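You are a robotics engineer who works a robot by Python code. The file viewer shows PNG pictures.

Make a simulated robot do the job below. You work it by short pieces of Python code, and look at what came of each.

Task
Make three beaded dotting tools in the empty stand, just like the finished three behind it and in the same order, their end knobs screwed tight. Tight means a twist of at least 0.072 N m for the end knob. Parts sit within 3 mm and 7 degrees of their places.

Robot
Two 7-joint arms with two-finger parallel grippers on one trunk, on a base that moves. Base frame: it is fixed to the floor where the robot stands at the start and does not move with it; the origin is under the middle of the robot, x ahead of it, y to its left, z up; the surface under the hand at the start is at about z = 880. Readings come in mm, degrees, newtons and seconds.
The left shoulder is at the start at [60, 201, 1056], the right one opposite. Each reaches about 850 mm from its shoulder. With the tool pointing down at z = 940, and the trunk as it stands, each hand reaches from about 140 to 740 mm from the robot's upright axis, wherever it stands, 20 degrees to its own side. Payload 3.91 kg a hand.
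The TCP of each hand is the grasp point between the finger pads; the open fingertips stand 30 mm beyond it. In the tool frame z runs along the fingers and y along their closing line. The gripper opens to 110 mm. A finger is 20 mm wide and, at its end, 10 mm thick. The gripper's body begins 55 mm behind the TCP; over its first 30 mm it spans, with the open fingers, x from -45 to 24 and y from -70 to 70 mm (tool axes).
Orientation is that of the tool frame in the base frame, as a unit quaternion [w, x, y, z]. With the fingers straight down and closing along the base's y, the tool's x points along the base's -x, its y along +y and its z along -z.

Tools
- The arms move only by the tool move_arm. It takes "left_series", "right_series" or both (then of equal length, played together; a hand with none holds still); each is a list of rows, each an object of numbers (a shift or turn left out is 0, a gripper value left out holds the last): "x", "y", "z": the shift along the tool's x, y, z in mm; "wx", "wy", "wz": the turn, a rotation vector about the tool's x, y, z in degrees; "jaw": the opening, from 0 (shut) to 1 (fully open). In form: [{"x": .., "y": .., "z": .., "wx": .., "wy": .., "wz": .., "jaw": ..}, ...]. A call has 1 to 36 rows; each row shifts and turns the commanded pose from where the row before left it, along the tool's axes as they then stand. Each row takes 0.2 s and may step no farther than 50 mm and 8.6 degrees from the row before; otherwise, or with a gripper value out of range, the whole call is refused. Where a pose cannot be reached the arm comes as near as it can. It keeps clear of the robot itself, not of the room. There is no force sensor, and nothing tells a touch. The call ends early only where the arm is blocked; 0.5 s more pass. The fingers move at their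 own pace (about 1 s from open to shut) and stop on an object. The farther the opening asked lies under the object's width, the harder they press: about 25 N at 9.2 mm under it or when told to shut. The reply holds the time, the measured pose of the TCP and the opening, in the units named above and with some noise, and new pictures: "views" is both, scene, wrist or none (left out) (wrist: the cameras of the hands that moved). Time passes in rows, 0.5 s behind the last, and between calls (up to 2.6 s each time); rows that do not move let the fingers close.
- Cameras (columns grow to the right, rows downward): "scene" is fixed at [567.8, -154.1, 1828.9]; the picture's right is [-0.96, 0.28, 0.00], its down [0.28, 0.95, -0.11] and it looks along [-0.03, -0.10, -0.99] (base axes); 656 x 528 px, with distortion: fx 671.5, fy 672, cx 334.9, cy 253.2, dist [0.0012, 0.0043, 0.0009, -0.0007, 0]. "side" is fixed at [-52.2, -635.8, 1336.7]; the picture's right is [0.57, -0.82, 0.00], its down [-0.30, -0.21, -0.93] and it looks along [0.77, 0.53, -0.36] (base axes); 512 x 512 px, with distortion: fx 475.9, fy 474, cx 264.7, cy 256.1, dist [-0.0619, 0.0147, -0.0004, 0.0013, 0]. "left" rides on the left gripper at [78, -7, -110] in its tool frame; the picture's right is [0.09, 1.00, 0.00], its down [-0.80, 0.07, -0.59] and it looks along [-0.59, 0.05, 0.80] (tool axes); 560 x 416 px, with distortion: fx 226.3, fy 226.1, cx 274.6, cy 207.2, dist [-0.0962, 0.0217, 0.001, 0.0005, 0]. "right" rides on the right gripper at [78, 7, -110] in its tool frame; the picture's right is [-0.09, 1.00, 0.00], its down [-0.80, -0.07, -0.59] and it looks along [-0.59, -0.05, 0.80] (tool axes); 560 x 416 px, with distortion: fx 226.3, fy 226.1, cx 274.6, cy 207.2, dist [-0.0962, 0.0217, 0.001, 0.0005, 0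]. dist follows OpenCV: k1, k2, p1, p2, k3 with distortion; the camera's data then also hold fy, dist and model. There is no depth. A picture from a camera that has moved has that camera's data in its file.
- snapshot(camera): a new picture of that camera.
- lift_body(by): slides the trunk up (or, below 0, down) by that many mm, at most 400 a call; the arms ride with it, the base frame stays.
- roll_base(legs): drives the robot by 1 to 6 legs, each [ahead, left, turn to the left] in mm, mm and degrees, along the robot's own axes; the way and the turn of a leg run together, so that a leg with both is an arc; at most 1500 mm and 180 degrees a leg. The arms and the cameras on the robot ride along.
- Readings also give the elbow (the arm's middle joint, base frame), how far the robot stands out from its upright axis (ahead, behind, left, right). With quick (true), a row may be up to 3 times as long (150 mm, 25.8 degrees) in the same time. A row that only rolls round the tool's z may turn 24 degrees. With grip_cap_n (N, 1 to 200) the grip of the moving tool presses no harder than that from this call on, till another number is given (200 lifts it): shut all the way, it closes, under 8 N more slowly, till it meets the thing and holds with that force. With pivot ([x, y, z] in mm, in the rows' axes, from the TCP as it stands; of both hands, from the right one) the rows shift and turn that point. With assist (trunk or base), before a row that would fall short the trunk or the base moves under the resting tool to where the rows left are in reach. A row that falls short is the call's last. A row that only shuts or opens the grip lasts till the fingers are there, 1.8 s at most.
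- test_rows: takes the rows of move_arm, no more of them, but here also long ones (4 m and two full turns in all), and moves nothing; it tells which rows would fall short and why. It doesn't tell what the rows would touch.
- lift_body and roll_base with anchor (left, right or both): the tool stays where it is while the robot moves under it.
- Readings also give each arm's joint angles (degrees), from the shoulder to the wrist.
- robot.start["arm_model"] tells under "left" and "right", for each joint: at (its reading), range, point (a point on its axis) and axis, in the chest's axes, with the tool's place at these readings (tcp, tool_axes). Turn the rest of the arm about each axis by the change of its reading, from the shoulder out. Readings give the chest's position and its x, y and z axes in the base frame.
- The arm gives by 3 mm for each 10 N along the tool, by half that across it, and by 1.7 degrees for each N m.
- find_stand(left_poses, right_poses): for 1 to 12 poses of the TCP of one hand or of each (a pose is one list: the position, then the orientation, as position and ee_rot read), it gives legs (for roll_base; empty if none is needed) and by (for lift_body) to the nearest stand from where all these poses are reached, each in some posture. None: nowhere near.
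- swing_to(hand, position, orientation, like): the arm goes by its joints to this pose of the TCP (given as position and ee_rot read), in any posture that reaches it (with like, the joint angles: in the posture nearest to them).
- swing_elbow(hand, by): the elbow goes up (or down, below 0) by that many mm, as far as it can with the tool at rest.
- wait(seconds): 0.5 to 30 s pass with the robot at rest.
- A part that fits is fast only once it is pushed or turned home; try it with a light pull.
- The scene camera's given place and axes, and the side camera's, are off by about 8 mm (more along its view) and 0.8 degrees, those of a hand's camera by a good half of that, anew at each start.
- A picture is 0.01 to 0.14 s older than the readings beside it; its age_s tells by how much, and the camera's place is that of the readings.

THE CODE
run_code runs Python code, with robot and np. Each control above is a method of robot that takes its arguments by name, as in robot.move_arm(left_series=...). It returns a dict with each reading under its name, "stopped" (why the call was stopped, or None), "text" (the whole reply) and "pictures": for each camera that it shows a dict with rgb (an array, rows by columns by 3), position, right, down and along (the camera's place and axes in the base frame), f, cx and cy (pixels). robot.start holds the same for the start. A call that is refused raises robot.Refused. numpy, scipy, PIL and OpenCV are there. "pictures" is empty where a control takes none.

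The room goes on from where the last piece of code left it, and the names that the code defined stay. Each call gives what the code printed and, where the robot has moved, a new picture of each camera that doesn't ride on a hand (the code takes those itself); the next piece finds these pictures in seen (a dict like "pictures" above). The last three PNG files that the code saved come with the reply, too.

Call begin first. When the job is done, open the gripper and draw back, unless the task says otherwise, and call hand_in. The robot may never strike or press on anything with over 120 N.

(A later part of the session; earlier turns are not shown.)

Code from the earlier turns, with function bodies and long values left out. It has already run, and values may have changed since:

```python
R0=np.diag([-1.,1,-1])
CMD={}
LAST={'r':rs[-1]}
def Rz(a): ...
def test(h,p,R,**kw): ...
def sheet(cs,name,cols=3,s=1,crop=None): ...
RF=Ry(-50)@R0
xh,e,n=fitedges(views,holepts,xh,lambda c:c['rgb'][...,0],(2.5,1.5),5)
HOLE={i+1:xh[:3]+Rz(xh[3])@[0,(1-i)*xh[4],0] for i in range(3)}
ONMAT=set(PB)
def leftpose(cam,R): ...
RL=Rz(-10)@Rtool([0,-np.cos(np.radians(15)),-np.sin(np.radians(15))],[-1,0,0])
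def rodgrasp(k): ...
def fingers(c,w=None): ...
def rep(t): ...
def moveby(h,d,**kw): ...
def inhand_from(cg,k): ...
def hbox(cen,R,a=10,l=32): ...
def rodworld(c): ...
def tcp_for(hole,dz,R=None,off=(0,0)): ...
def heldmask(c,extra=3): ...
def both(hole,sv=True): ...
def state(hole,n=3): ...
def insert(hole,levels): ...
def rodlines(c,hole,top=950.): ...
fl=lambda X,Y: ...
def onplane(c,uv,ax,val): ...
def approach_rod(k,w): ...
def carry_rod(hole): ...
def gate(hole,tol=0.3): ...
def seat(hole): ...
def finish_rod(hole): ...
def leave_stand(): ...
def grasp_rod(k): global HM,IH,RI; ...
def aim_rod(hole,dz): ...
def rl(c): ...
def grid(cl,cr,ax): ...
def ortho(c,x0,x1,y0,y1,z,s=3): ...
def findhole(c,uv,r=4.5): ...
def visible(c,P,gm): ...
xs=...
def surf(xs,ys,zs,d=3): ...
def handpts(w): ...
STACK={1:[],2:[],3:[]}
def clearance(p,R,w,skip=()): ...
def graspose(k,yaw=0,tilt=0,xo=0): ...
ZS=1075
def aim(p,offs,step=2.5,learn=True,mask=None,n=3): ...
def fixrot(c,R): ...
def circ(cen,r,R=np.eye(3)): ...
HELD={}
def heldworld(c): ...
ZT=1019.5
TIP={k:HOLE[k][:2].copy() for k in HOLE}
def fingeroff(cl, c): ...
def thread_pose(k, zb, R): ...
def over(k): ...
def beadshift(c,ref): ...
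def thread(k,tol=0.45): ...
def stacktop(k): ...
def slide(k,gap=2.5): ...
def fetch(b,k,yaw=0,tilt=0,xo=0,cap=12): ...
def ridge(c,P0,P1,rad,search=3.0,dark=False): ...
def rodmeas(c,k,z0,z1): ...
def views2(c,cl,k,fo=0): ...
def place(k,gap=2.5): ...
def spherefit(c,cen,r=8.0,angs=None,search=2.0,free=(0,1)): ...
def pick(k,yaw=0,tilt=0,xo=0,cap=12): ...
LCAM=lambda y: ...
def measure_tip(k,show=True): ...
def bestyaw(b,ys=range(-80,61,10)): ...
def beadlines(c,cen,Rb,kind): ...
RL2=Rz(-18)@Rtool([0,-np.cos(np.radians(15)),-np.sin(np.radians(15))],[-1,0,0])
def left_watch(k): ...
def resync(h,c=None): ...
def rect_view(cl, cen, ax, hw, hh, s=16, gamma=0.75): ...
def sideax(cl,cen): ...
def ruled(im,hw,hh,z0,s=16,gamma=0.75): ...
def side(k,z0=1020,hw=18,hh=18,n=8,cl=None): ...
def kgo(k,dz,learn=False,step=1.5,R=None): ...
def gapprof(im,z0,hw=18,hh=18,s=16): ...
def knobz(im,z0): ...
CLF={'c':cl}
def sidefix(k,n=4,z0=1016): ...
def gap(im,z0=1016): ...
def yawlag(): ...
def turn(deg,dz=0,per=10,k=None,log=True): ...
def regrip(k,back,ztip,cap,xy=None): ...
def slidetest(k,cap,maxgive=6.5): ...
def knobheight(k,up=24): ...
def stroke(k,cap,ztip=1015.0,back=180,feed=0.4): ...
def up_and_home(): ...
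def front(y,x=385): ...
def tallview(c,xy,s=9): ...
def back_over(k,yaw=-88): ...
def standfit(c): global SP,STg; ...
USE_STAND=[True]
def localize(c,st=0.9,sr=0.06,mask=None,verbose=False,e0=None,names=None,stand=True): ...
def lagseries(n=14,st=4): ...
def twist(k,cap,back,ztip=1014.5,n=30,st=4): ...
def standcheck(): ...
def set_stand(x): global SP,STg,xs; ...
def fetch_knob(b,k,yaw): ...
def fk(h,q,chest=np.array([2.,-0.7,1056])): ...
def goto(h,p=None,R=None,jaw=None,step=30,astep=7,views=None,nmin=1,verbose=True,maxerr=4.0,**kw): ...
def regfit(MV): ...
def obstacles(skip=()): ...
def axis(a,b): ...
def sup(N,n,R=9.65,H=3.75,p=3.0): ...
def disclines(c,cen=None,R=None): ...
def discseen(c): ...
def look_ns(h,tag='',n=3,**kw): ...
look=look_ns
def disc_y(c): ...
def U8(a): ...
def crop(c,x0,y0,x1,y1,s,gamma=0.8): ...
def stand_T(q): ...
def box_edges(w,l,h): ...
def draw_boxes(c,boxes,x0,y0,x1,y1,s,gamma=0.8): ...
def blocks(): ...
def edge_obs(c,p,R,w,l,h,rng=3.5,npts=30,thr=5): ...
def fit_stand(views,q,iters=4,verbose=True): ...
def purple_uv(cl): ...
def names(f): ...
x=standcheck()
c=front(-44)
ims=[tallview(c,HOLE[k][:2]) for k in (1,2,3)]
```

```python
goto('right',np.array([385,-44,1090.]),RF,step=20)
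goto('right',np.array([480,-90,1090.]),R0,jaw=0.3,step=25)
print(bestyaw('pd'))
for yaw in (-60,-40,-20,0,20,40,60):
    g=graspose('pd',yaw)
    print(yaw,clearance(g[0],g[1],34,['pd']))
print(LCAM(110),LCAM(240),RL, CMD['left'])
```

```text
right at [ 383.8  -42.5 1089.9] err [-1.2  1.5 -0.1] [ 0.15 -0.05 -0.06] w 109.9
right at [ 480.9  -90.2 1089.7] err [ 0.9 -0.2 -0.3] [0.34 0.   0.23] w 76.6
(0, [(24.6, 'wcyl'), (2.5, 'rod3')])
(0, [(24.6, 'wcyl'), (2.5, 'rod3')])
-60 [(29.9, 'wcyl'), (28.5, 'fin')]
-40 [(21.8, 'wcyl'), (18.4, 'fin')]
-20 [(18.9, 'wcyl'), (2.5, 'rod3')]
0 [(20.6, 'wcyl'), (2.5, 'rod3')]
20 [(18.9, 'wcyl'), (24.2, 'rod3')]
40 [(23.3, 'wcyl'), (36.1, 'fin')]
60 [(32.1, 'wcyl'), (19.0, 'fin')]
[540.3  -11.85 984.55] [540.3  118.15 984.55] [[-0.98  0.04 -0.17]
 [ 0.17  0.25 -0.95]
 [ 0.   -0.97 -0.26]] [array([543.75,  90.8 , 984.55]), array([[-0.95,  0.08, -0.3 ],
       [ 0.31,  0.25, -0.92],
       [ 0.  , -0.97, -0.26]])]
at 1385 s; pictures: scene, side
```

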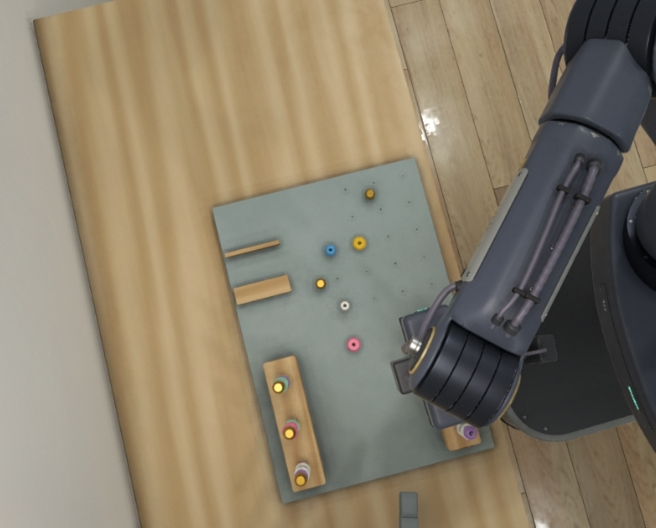

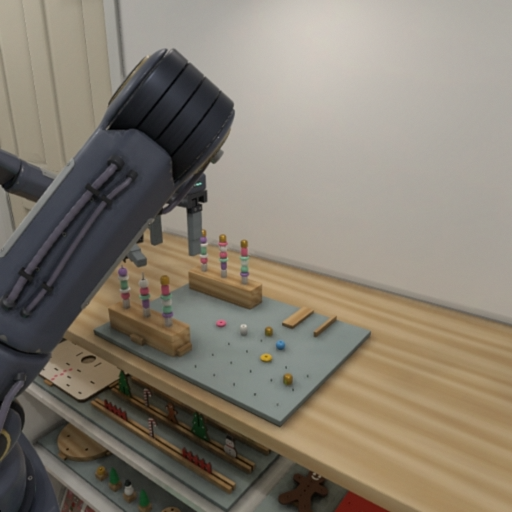

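```python
goto('left',LCAM(240),RL,jaw=0,step=25)
ONMAT.add('pd')
pick('pd',40)
print(LAST['r']['right_width'],HELD['t'],CMD['right'][0])
```

```text
left at [540.7 119.4 985.5] err [0.4  1.25 0.95] [ 0.09 -0.02  0.18] w 0.0
pd clearance [(25.2, 'wcyl'), (36.1, 'fin')]
  hole seen off map by [0.09 0.81]
  at bead, miss [ 0.46  0.1  -0.01] tries 2 (3, 0, 7) [0.1  0.08 0.13]
  width 18.1 in hand [ 0.52  0.8  27.53]
18.1 [ 0.52  0.05 27.53] [ 547.58 -126.62 1085.  ]
at 1404 s; pictures: scene, side, a.png
```

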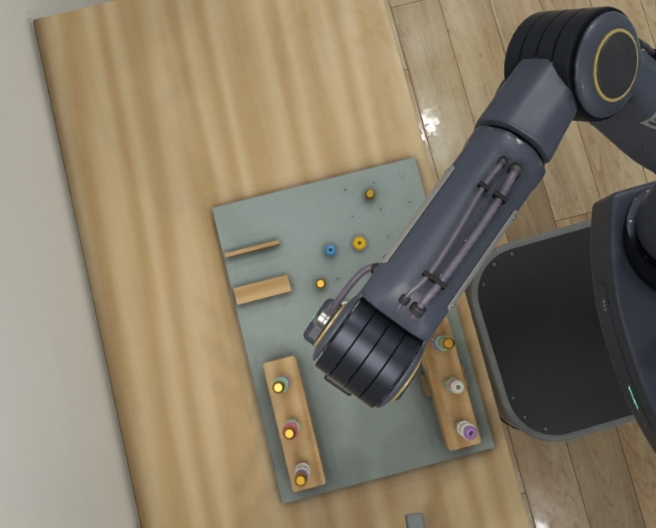

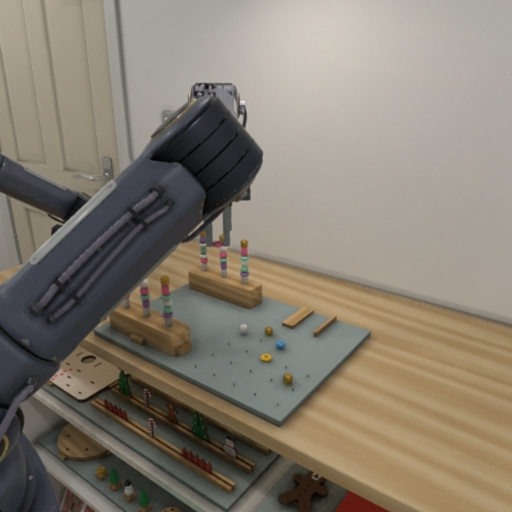

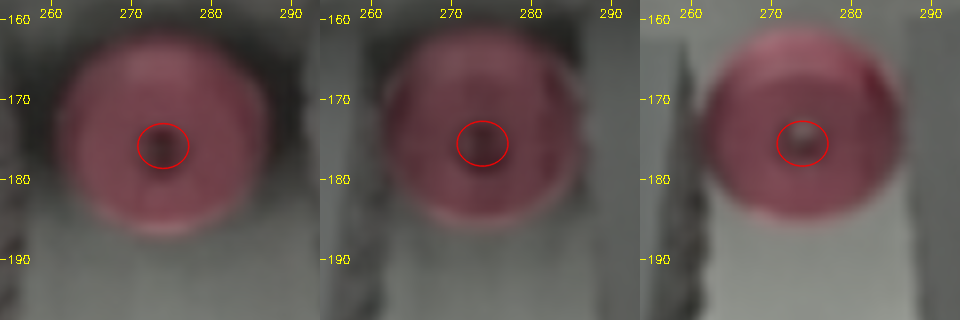

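```python
r=over(2)
print(type(r), TIP[2], HOLE[2], CMD['right'][0], CMD['left'][0])
c=look('right',n=6,verbose=True); cl=look('left',n=6,st=1.5,sr=0.15,verbose=True)
sheet(views2(c,cl,2,HELD.get('fo',0)),'b.png')
crop(cl,140,0,400,200,4).rotate(-90,expand=True).save('a.png')
```

```text
tip: right -0.20 (q 35) left -0.64 (q 6) finger [ 0.12 -0.23] -> lean [-0.89  0.06]
<class 'tuple'> [442.68 -43.88] [443.57 -43.94 934.07] [ 442.96  -44.59 1075.8 ] [540.3    9.21 984.55]
loc (3, 35, 43) res 0.16 dev [ 1.07  0.25 -1.95  0.03  0.01  0.02] sd [0.17 0.2  0.23]
loc (2, 0, 22) res 0.09 dev [ 0.39  0.77 -0.78 -0.01 -0.    0.02] sd [0.69 1.36 0.76]
at 1409 s; pictures: scene, side, b.png, a.png
```

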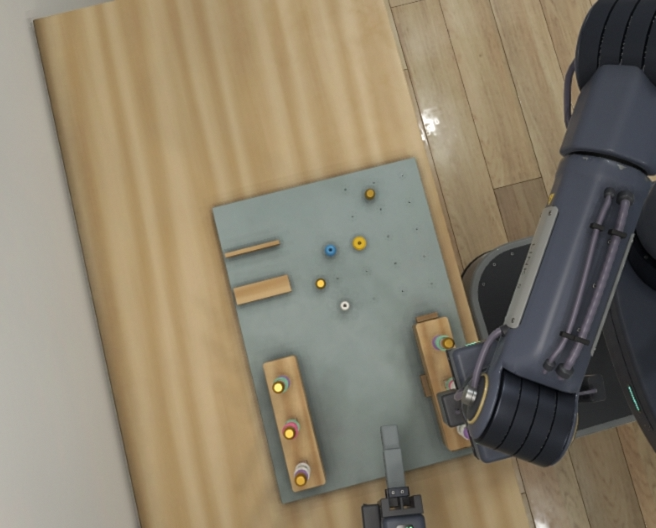

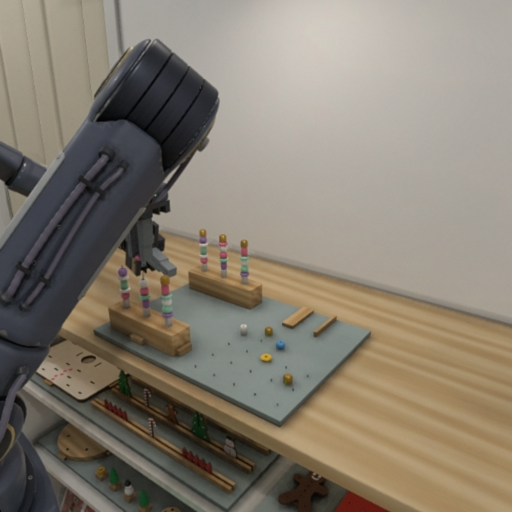

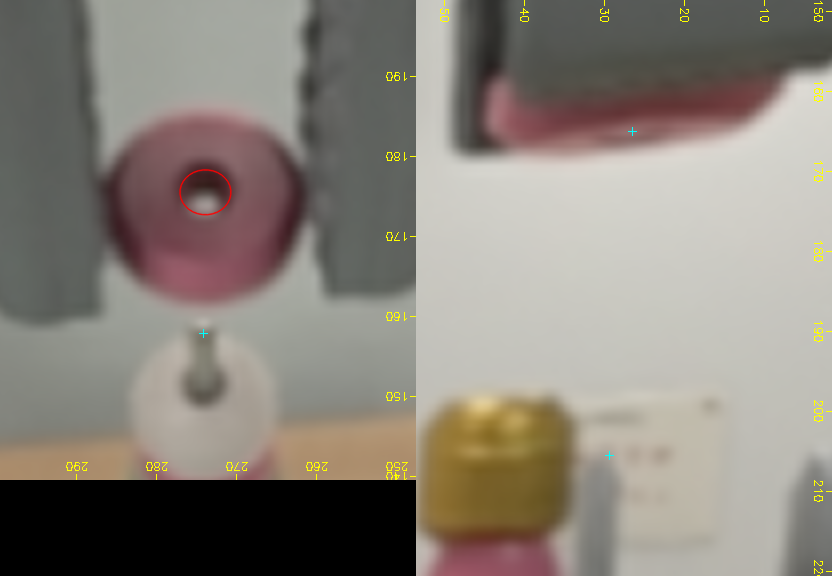

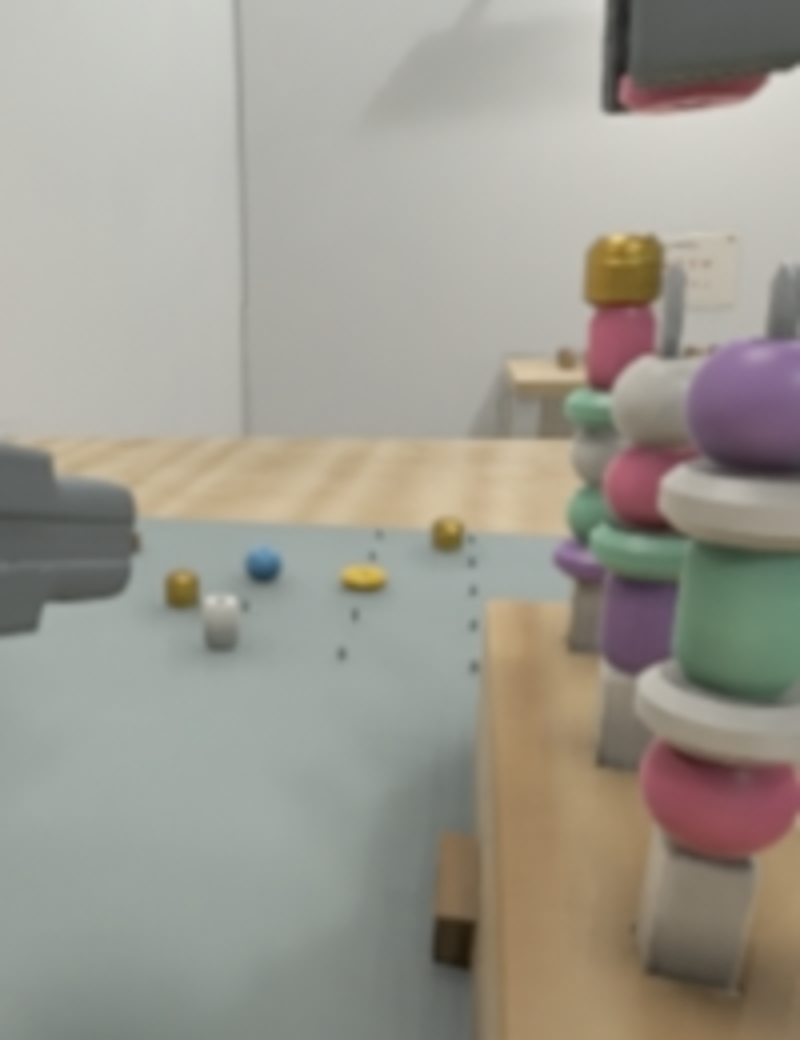

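```python
TIP[2]=np.array([443.5,-43.9])
kgo(2,12,learn=True,step=6); r=kgo(2,4,learn=True,step=3)
c=look('right',n=6,verbose=True); cl=look('left',n=8,st=1.5,sr=0.15,verbose=True)
print('held',heldworld(c) if True else None)
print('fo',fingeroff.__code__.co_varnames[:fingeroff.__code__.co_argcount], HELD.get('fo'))
sheet(views2(c,cl,2,HELD.get('fo',0)),'b.png')
s_=side(2,cl=cl); print(type(s_), [type(t) for t in s_] if isinstance(s_,tuple) else '')
sheet([s_[0] if isinstance(s_,tuple) else s_],'a.png',1)
```

```text
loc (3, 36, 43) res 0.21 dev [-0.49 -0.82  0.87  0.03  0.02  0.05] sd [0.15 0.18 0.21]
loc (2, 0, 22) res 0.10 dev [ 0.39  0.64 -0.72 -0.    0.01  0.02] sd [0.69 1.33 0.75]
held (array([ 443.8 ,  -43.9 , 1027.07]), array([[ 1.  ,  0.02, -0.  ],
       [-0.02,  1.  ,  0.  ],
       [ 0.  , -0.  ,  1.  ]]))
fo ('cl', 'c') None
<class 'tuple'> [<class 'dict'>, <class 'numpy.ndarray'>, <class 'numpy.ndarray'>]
at 1412 s; pictures: scene, side, b.png, a.png
```

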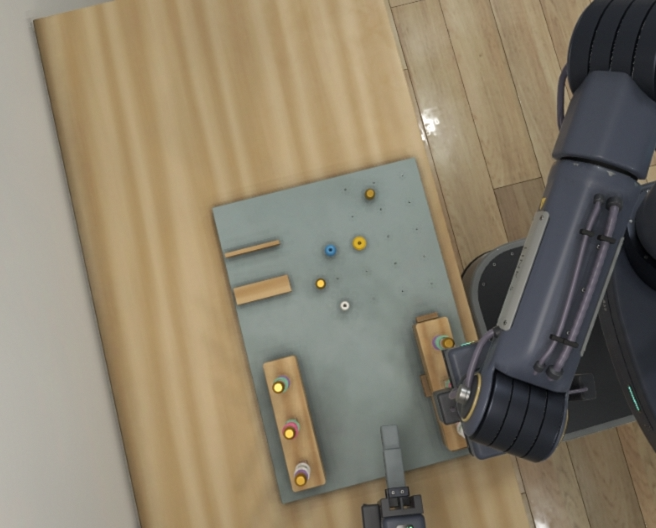

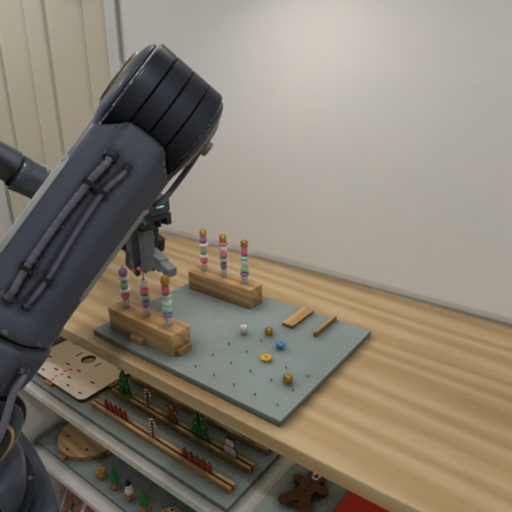

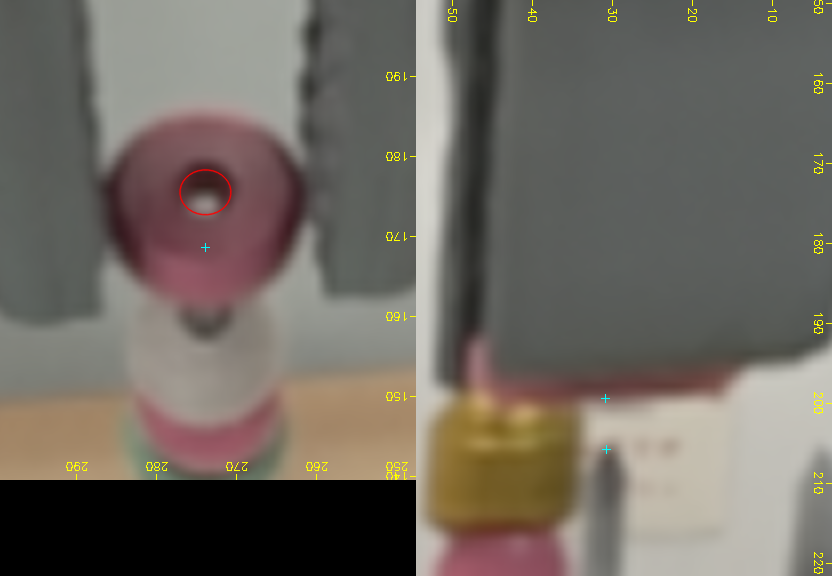

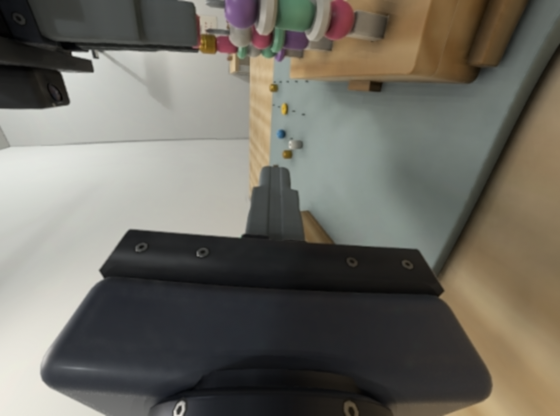

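```python
place(2)
print(STACK)
```

```text
try 0 dz -1.5 miss [ 0.48  0.04 -0.38] bead shift -0.00 (1.00)
  try 0 dz -3.5 miss [ 0.78  0.79 -0.28] bead shift -0.15 (0.95)
  try 0 dz -6 miss [ 0.45  0.65 -0.41] bead shift 0.15 (0.91)
  release at 1008.4000000000001 [ 0.52  0.73 -0.12]
{1: ['pr2', 'wd1', 'gcyl', 'wd2', 'pur'], 2: ['pucyl', 'gd2', 'pr1', 'wr2', 'pd'], 3: ['pud', 'gr', 'wr1', 'gd1', 'pcyl']}
at 1423 s; pictures: scene, side, c.png
```

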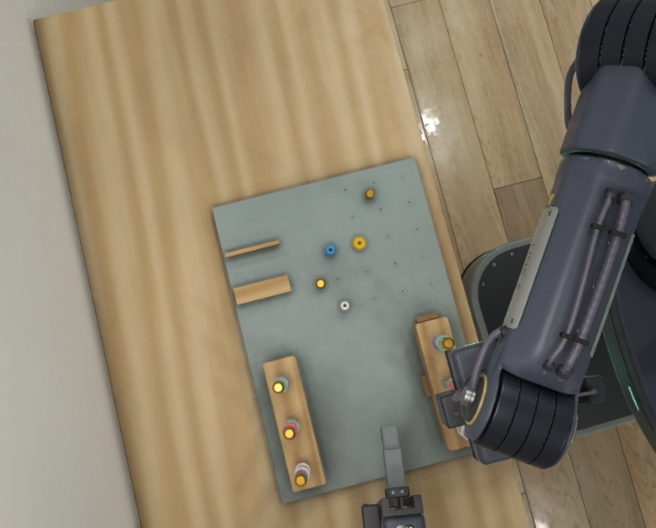

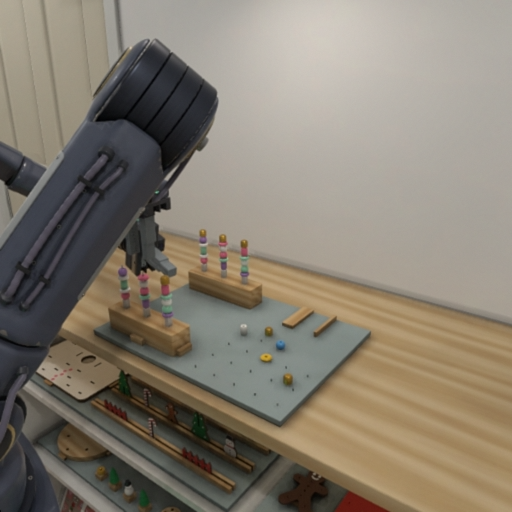

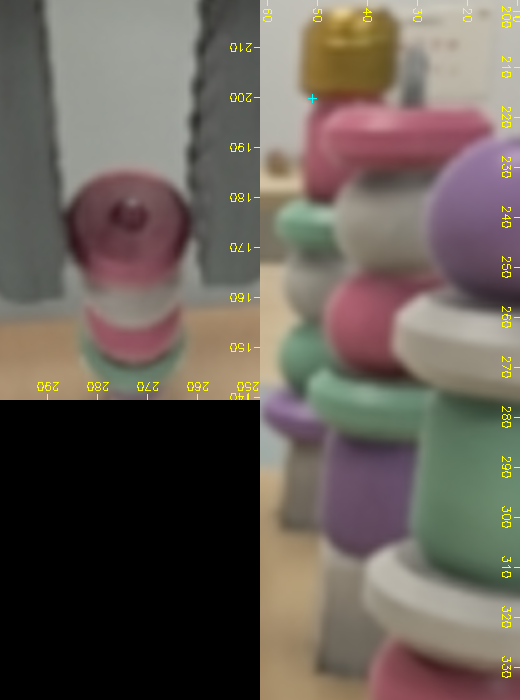

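```python
g=graspose('knobC',0); print(clearance(g[0],g[1],30,['knobC']), test('right',g[0],g[1]))
print(test('right',np.r_[g[0][:2],ZS+10],g[1]))
r=fetch_knob('knobC',2,0)
print(HELD['t'],TIP[2],CMD['right'][0],CMD['left'][0])
```

```text
[(12.8, 'wcyl'), (52.3, 'fin')] every row is in reach
every row is in reach
knobC clearance [(15.7, 'wcyl'), (52.3, 'fin')]
  at bead, miss [ 0.17 -0.52  0.72] tries 1 (3, 0, 16) [0.08 0.09 0.2 ]
  width 14.6 in hand [ 0.11 -0.5  25.5 ]
14.6
loc (3, 35, 44) res 0.17 dev [ 1.07 -0.86  0.3  -0.02  0.    0.01] sd [0.15 0.18 0.21]
miss [0.49 0.18 0.28]
[np.float64(0.9373341932022818), np.float64(-0.761533904295638)]
[ 0.11  0.05 25.5 ] [443.5 -43.9] [ 444.12  -43.5  1058.56] [543.75 -13.14 984.55]
at 1447 s; pictures: scene, side, a.png, b.png
```

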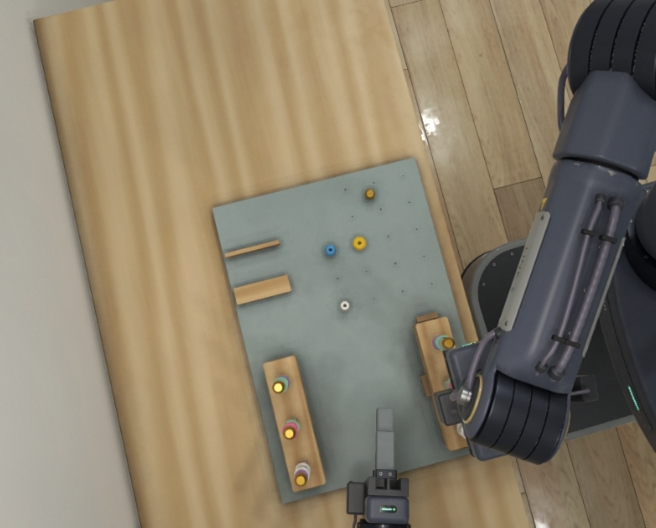

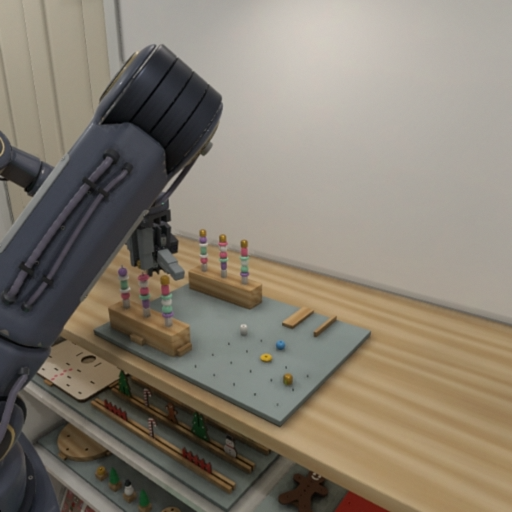

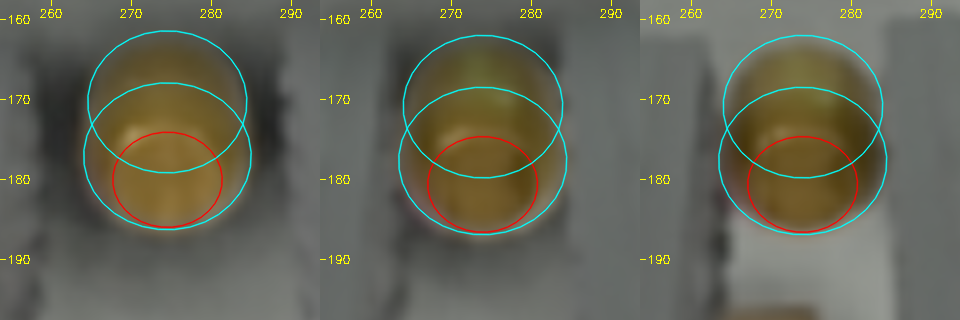

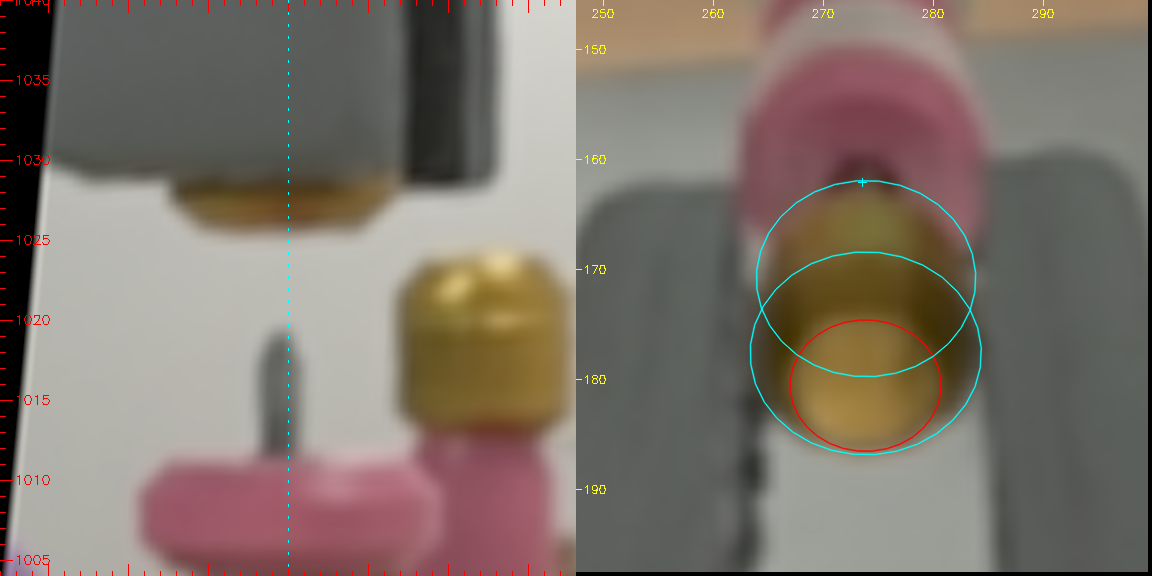

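```python
pK,RK=CMD['right'][0].copy(),CMD['right'][1].copy()
moveby('right',np.array([0,0,8.]),step=4)
R90=Rz(75)@RK
print(test('right',CMD['right'][0],R90))
goto('right',CMD['right'][0],R90,astep=8)
s_=side(2,z0=1028,hw=20,hh=24,n=12)
sheet([s_[2]],'a.png',1)
crop(s_[0],180,30,280,130,10).rotate(-90,expand=True).save('b.png')
```

```text
every row is in reach
right at [ 443.2  -43.4 1066.8] err [-0.92  0.1   0.24] [-0.15 -0.15 -0.07] w 14.6
at 1450 s; pictures: scene, side, a.png, b.png
```

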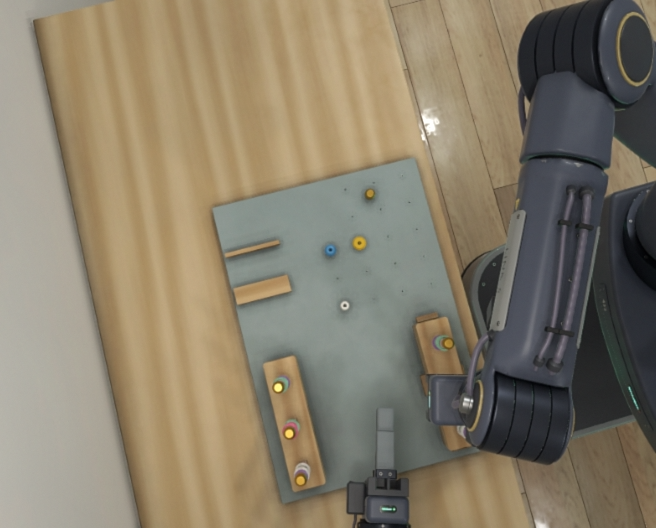

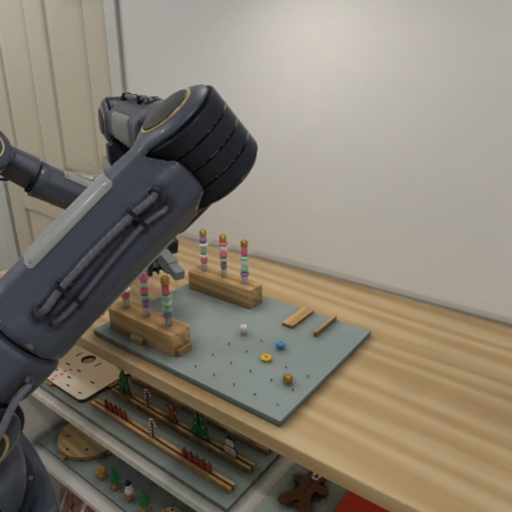

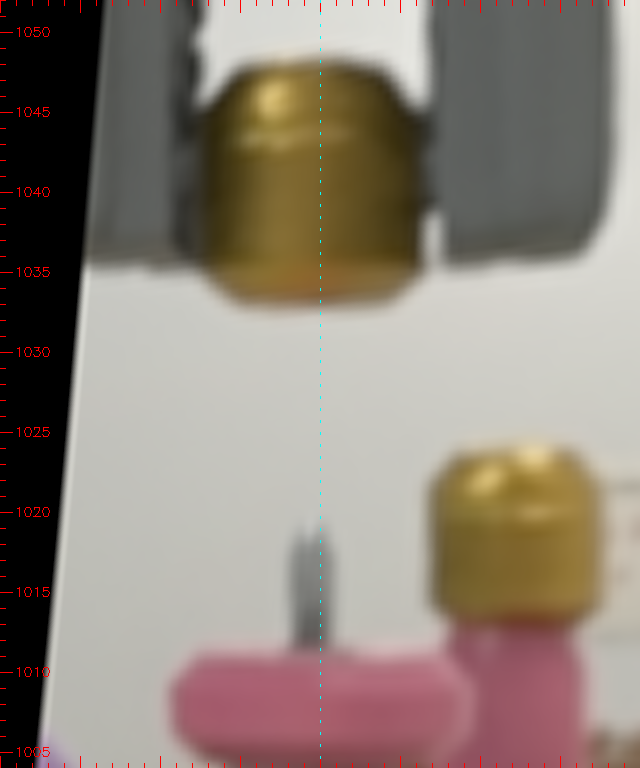

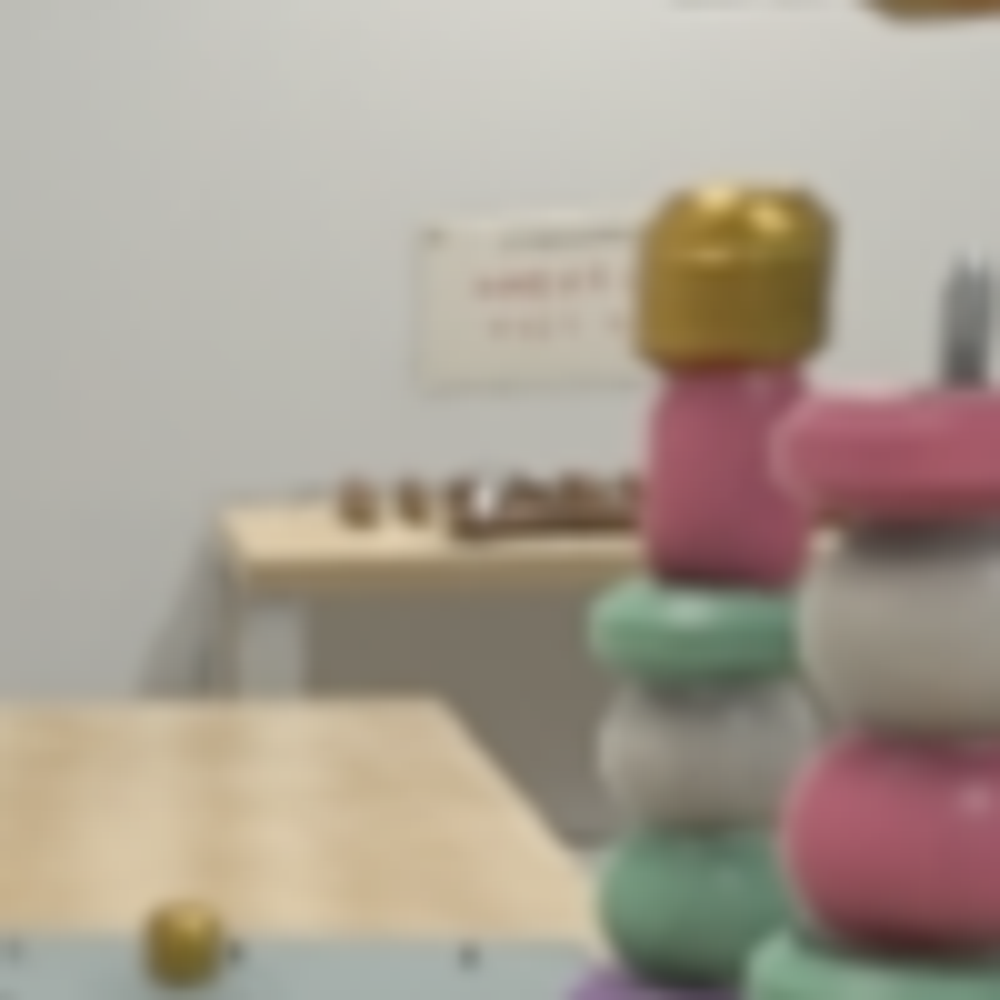

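```python
goto('right',CMD['right'][0],RK,astep=8)
r=kgo(2,6,learn=True,step=4); r=kgo(2,3,learn=True); r=kgo(2,1.5,learn=True)
print([type(t) for t in r] if isinstance(r,tuple) else type(r))
c=look('right',n=6,verbose=True); print(heldworld(c)[0]-np.r_[TIP[2],ZT+7.5], HELD['offs'])
s_=side(2,z0=1020,n=8); CLF['c']=s_[0]
sheet([s_[2]],'a.png',1)
```

```text
right at [ 443.2  -44.2 1065.4] err [-0.92 -0.7  -1.16] [-0.28  0.06 -0.02] w 14.6
[<class 'dict'>, <class 'numpy.ndarray'>]
loc (3, 35, 42) res 0.21 dev [-0.19 -0.5  -0.13  0.04  0.05 -0.08] sd [0.16 0.19 0.21]
[ 0.2  -0.26  1.66] [array([ 0.5 ,  0.13, -0.06]), array([0.27, 0.82, 0.19]), array([-0.12,  0.3 , -0.19]), array([-0.13,  0.33, -0.49]), array([-0.43, -0.16,  0.14]), array([-0.18,  0.44, -0.25])]
at 1457 s; pictures: scene, side, a.png
```

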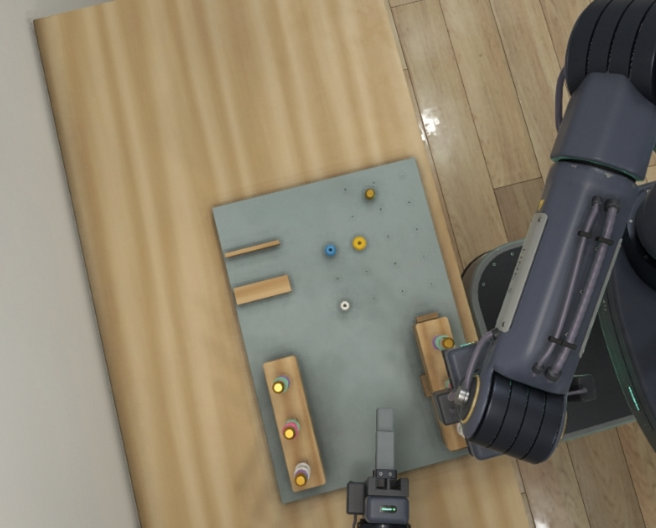

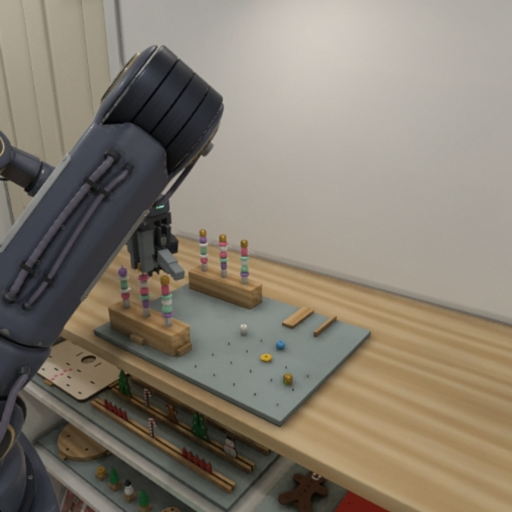

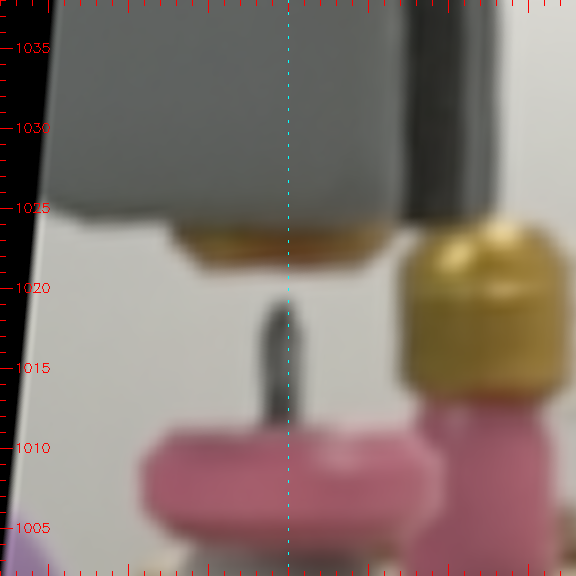

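```python
ims=[]
for dz in (-0.5,-2.5,-4.5,-6.2):
    c,m=kgo(2,dz)
    s_=side(2,z0=1018,hw=14,hh=12,n=4); ims.append(s_[2])
    print(dz,'miss',m.round(2),'w',LAST['r']['right_width'])
    if m[2]>1.3: break
sheet(ims,'a.png',2)
```

```text
-0.5 miss [0.52 0.39 0.41] w 14.6
-2.5 miss [ 0.43 -0.23  0.29] w 14.6
-4.5 miss [0.36 0.21 0.42] w 14.6
-6.2 miss [ 0.56  0.02 -0.28] w 14.6
at 1461 s; pictures: scene, side, a.png
```

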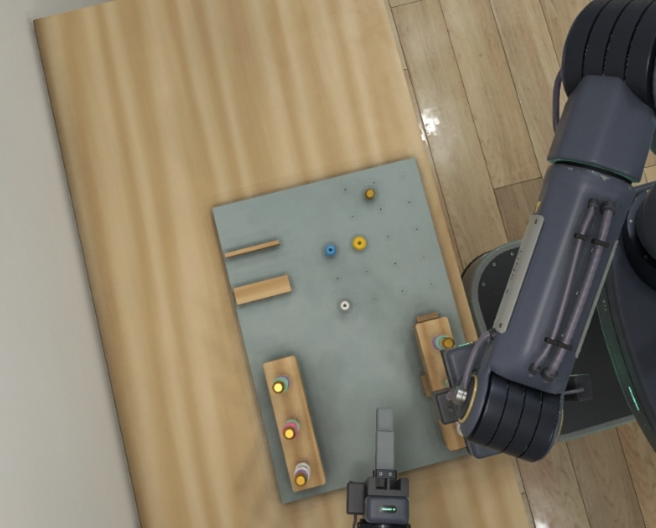

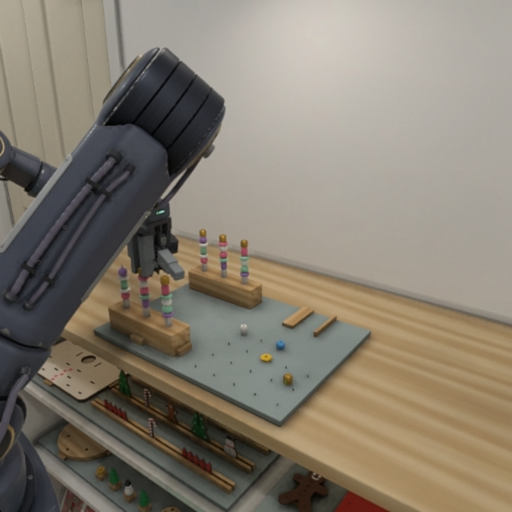

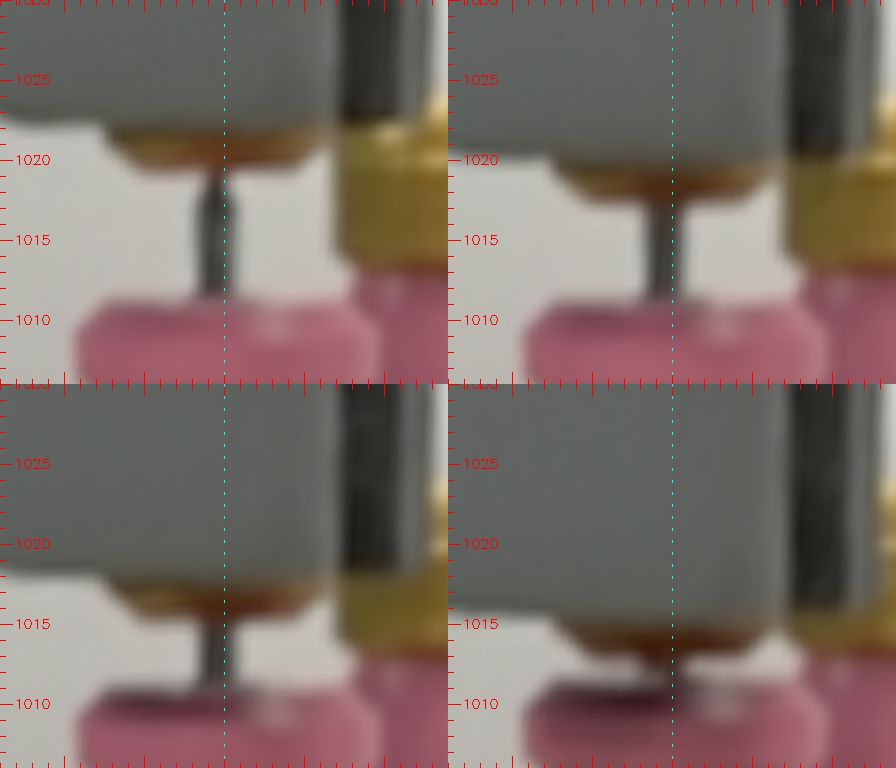

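```python
ims=[]
for dz in (-7.2,-8.1):
    c,m=kgo(2,dz)
    s_=side(2,z0=1018,hw=14,hh=12,n=4); ims.append(s_[2])
    print(dz,'miss',m.round(2),'w',LAST['r']['right_width'], LAST['r']['right_joint angles'])
HELD['turned']=0
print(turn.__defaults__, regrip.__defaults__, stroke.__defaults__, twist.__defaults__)
r=turn(45,k=2); s_=side(2,z0=1018,hw=14,hh=12,n=4); ims.append(s_[2])
r=turn(45,k=2); s_=side(2,z0=1018,hw=14,hh=12,n=4); ims.append(s_[2])
print(LAST['r']['right joints allow a turn about the tool\'s z of'] if 'right joints allow a turn about the tool\'s z of' in LAST['r'] else LAST['r']['text'])
sheet(ims,'a.png',2)
```

```text
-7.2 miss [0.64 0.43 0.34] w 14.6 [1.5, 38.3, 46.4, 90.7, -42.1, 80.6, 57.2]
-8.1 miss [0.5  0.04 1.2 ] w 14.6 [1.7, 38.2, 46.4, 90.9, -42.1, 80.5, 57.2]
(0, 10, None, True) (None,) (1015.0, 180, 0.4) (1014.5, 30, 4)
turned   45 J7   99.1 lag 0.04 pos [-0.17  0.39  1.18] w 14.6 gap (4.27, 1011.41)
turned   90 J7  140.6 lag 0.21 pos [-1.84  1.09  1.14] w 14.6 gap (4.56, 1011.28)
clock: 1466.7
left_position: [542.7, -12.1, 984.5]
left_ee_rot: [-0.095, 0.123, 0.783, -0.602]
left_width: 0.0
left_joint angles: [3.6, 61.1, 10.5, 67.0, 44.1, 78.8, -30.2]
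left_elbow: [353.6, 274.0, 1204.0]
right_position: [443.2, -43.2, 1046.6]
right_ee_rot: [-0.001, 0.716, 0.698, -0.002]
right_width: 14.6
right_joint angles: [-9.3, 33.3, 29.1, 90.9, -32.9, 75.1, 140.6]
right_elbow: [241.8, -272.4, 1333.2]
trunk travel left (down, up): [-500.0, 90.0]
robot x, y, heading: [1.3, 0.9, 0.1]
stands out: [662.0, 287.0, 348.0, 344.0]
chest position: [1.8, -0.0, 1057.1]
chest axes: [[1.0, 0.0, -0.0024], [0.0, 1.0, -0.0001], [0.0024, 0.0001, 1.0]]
at 1467 s; pictures: scene, side, a.png
```

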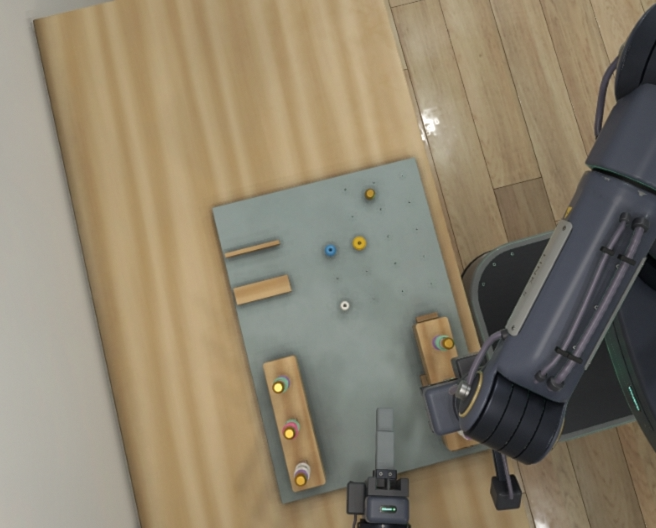

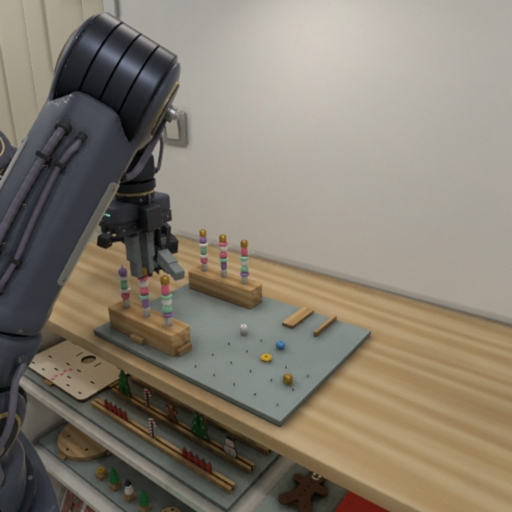

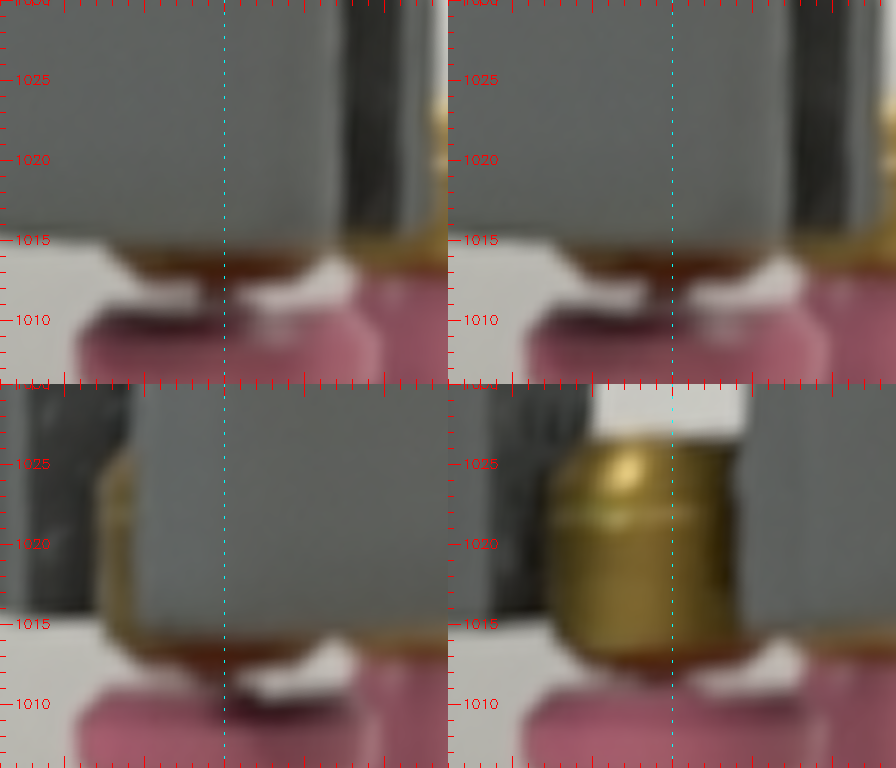

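```python
r=stroke(2,12,1015.7,180,0.3)
r=stroke(2,12,1015.5,180,0.3)
r=knobheight(2); print(type(r))
s_=side(2,z0=1018,hw=16,hh=16,n=8); sheet([s_[2]],'a.png',1)
```

```text
regrip yaw 89 miss [-0.35  0.06  0.11] (0, 27, 22) [0.15 0.16 0.37] J7 -25.3
gripped lag 0.32 pos [-0.02  1.6   1.22] w 14.1 gap (6.05, 1011.47)
  stroke lags [0.45 0.52 0.52 0.42 0.25 0.53] mean 0.45 w 14.1 total 270
regrip yaw 89 miss [-0.15  0.26  0.87] (0, 26, 23) [0.15 0.16 0.39] J7 -24.9
gripped lag 0.19 pos [-0.43  0.74 -0.62] w 14.4 gap (2.18, 1011.28)
  stroke lags [0.35 0.44 0.3  0.3  0.2  0.43] mean 0.34 w 14.4 total 450
knob top 1026.46 x 1.50 gap (3.87, 1009.53) left z 984.5
<class 'tuple'>
at 1503 s; pictures: scene, side, a.png
```

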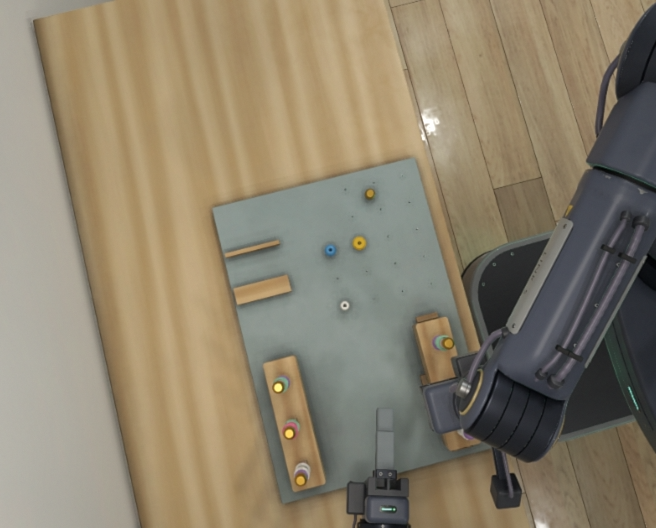

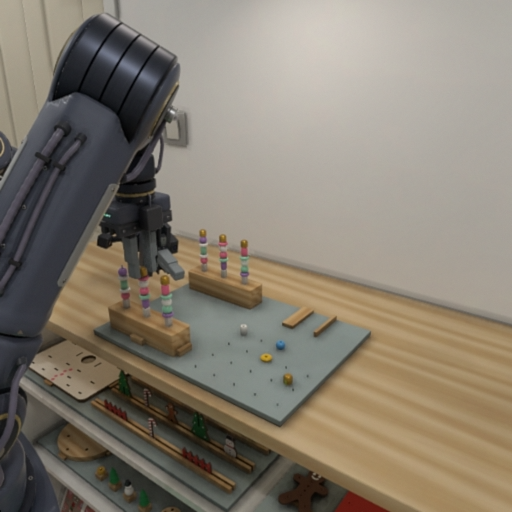

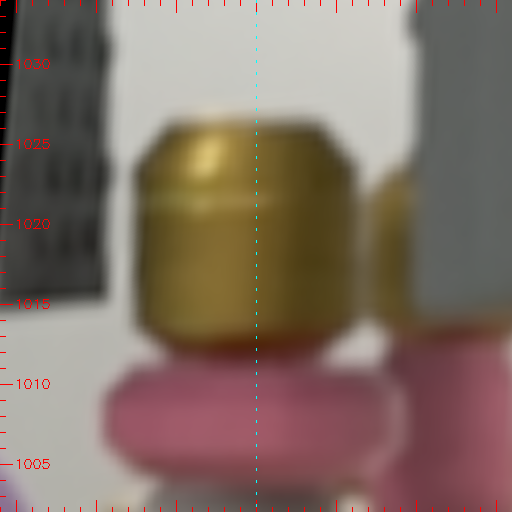

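```python
ims=[]
for i in range(2):
    stroke(2,12,1015.2,180,0.3)
    stroke(2,12,1015.0,180,0.3)
    r=knobheight(2)
    s_=side(2,z0=1018,hw=16,hh=16,n=8); ims.append(s_[2])
sheet(ims,'a.png',2)
```

```text
regrip yaw 89 miss [-0.34 -0.16  0.34] (0, 26, 23) [0.16 0.16 0.38] J7 -24.5
gripped lag -0.15 pos [ 0.65 -0.39 -1.09] w 14.2 gap (-18.35, 1009.53)
  stroke lags [0.09 0.06 0.24 0.24 0.15 0.24] mean 0.17 w 14.2 total 630
regrip yaw 89 miss [0.19 0.21 0.59] (0, 26, 24) [0.2  0.16 0.39] J7 -25.0
gripped lag -0.20 pos [-0.25  1.76  0.75] w 14.7 gap (0.66, 1010.59)
  stroke lags [ 0.09 -0.01  0.03 -0.   -0.11 -0.01] mean -0.00 w 14.7 total 810
knob top 1026.02 x 1.50 gap (6.73, 1009.53) left z 984.5
regrip yaw 88 miss [-0.11  0.1   0.37] (0, 25, 23) [0.16 0.16 0.41] J7 -24.6
gripped lag -0.26 pos [-0.02  2.47 -0.37] w 14.4 gap (3.48, 1009.53)
  stroke lags [-0.26 -0.19 -0.01 -0.42 -0.03 -0.2 ] mean -0.18 w 14.4 total 990
regrip yaw 89 miss [0.25 0.24 0.45] (0, 26, 23) [0.15 0.16 0.38] J7 -25.0
gripped lag 0.17 pos [ 1.62  2.15 -0.06] w 14.3 gap (1.89, 1009.53)
  stroke lags [0.46 0.25 0.4  0.07 0.49 0.41] mean 0.35 w 14.3 total 1170
knob top 1025.53 x 1.50 gap (3.83, 1009.53) left z 984.5
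at 1568 s; pictures: scene, side, a.png
```

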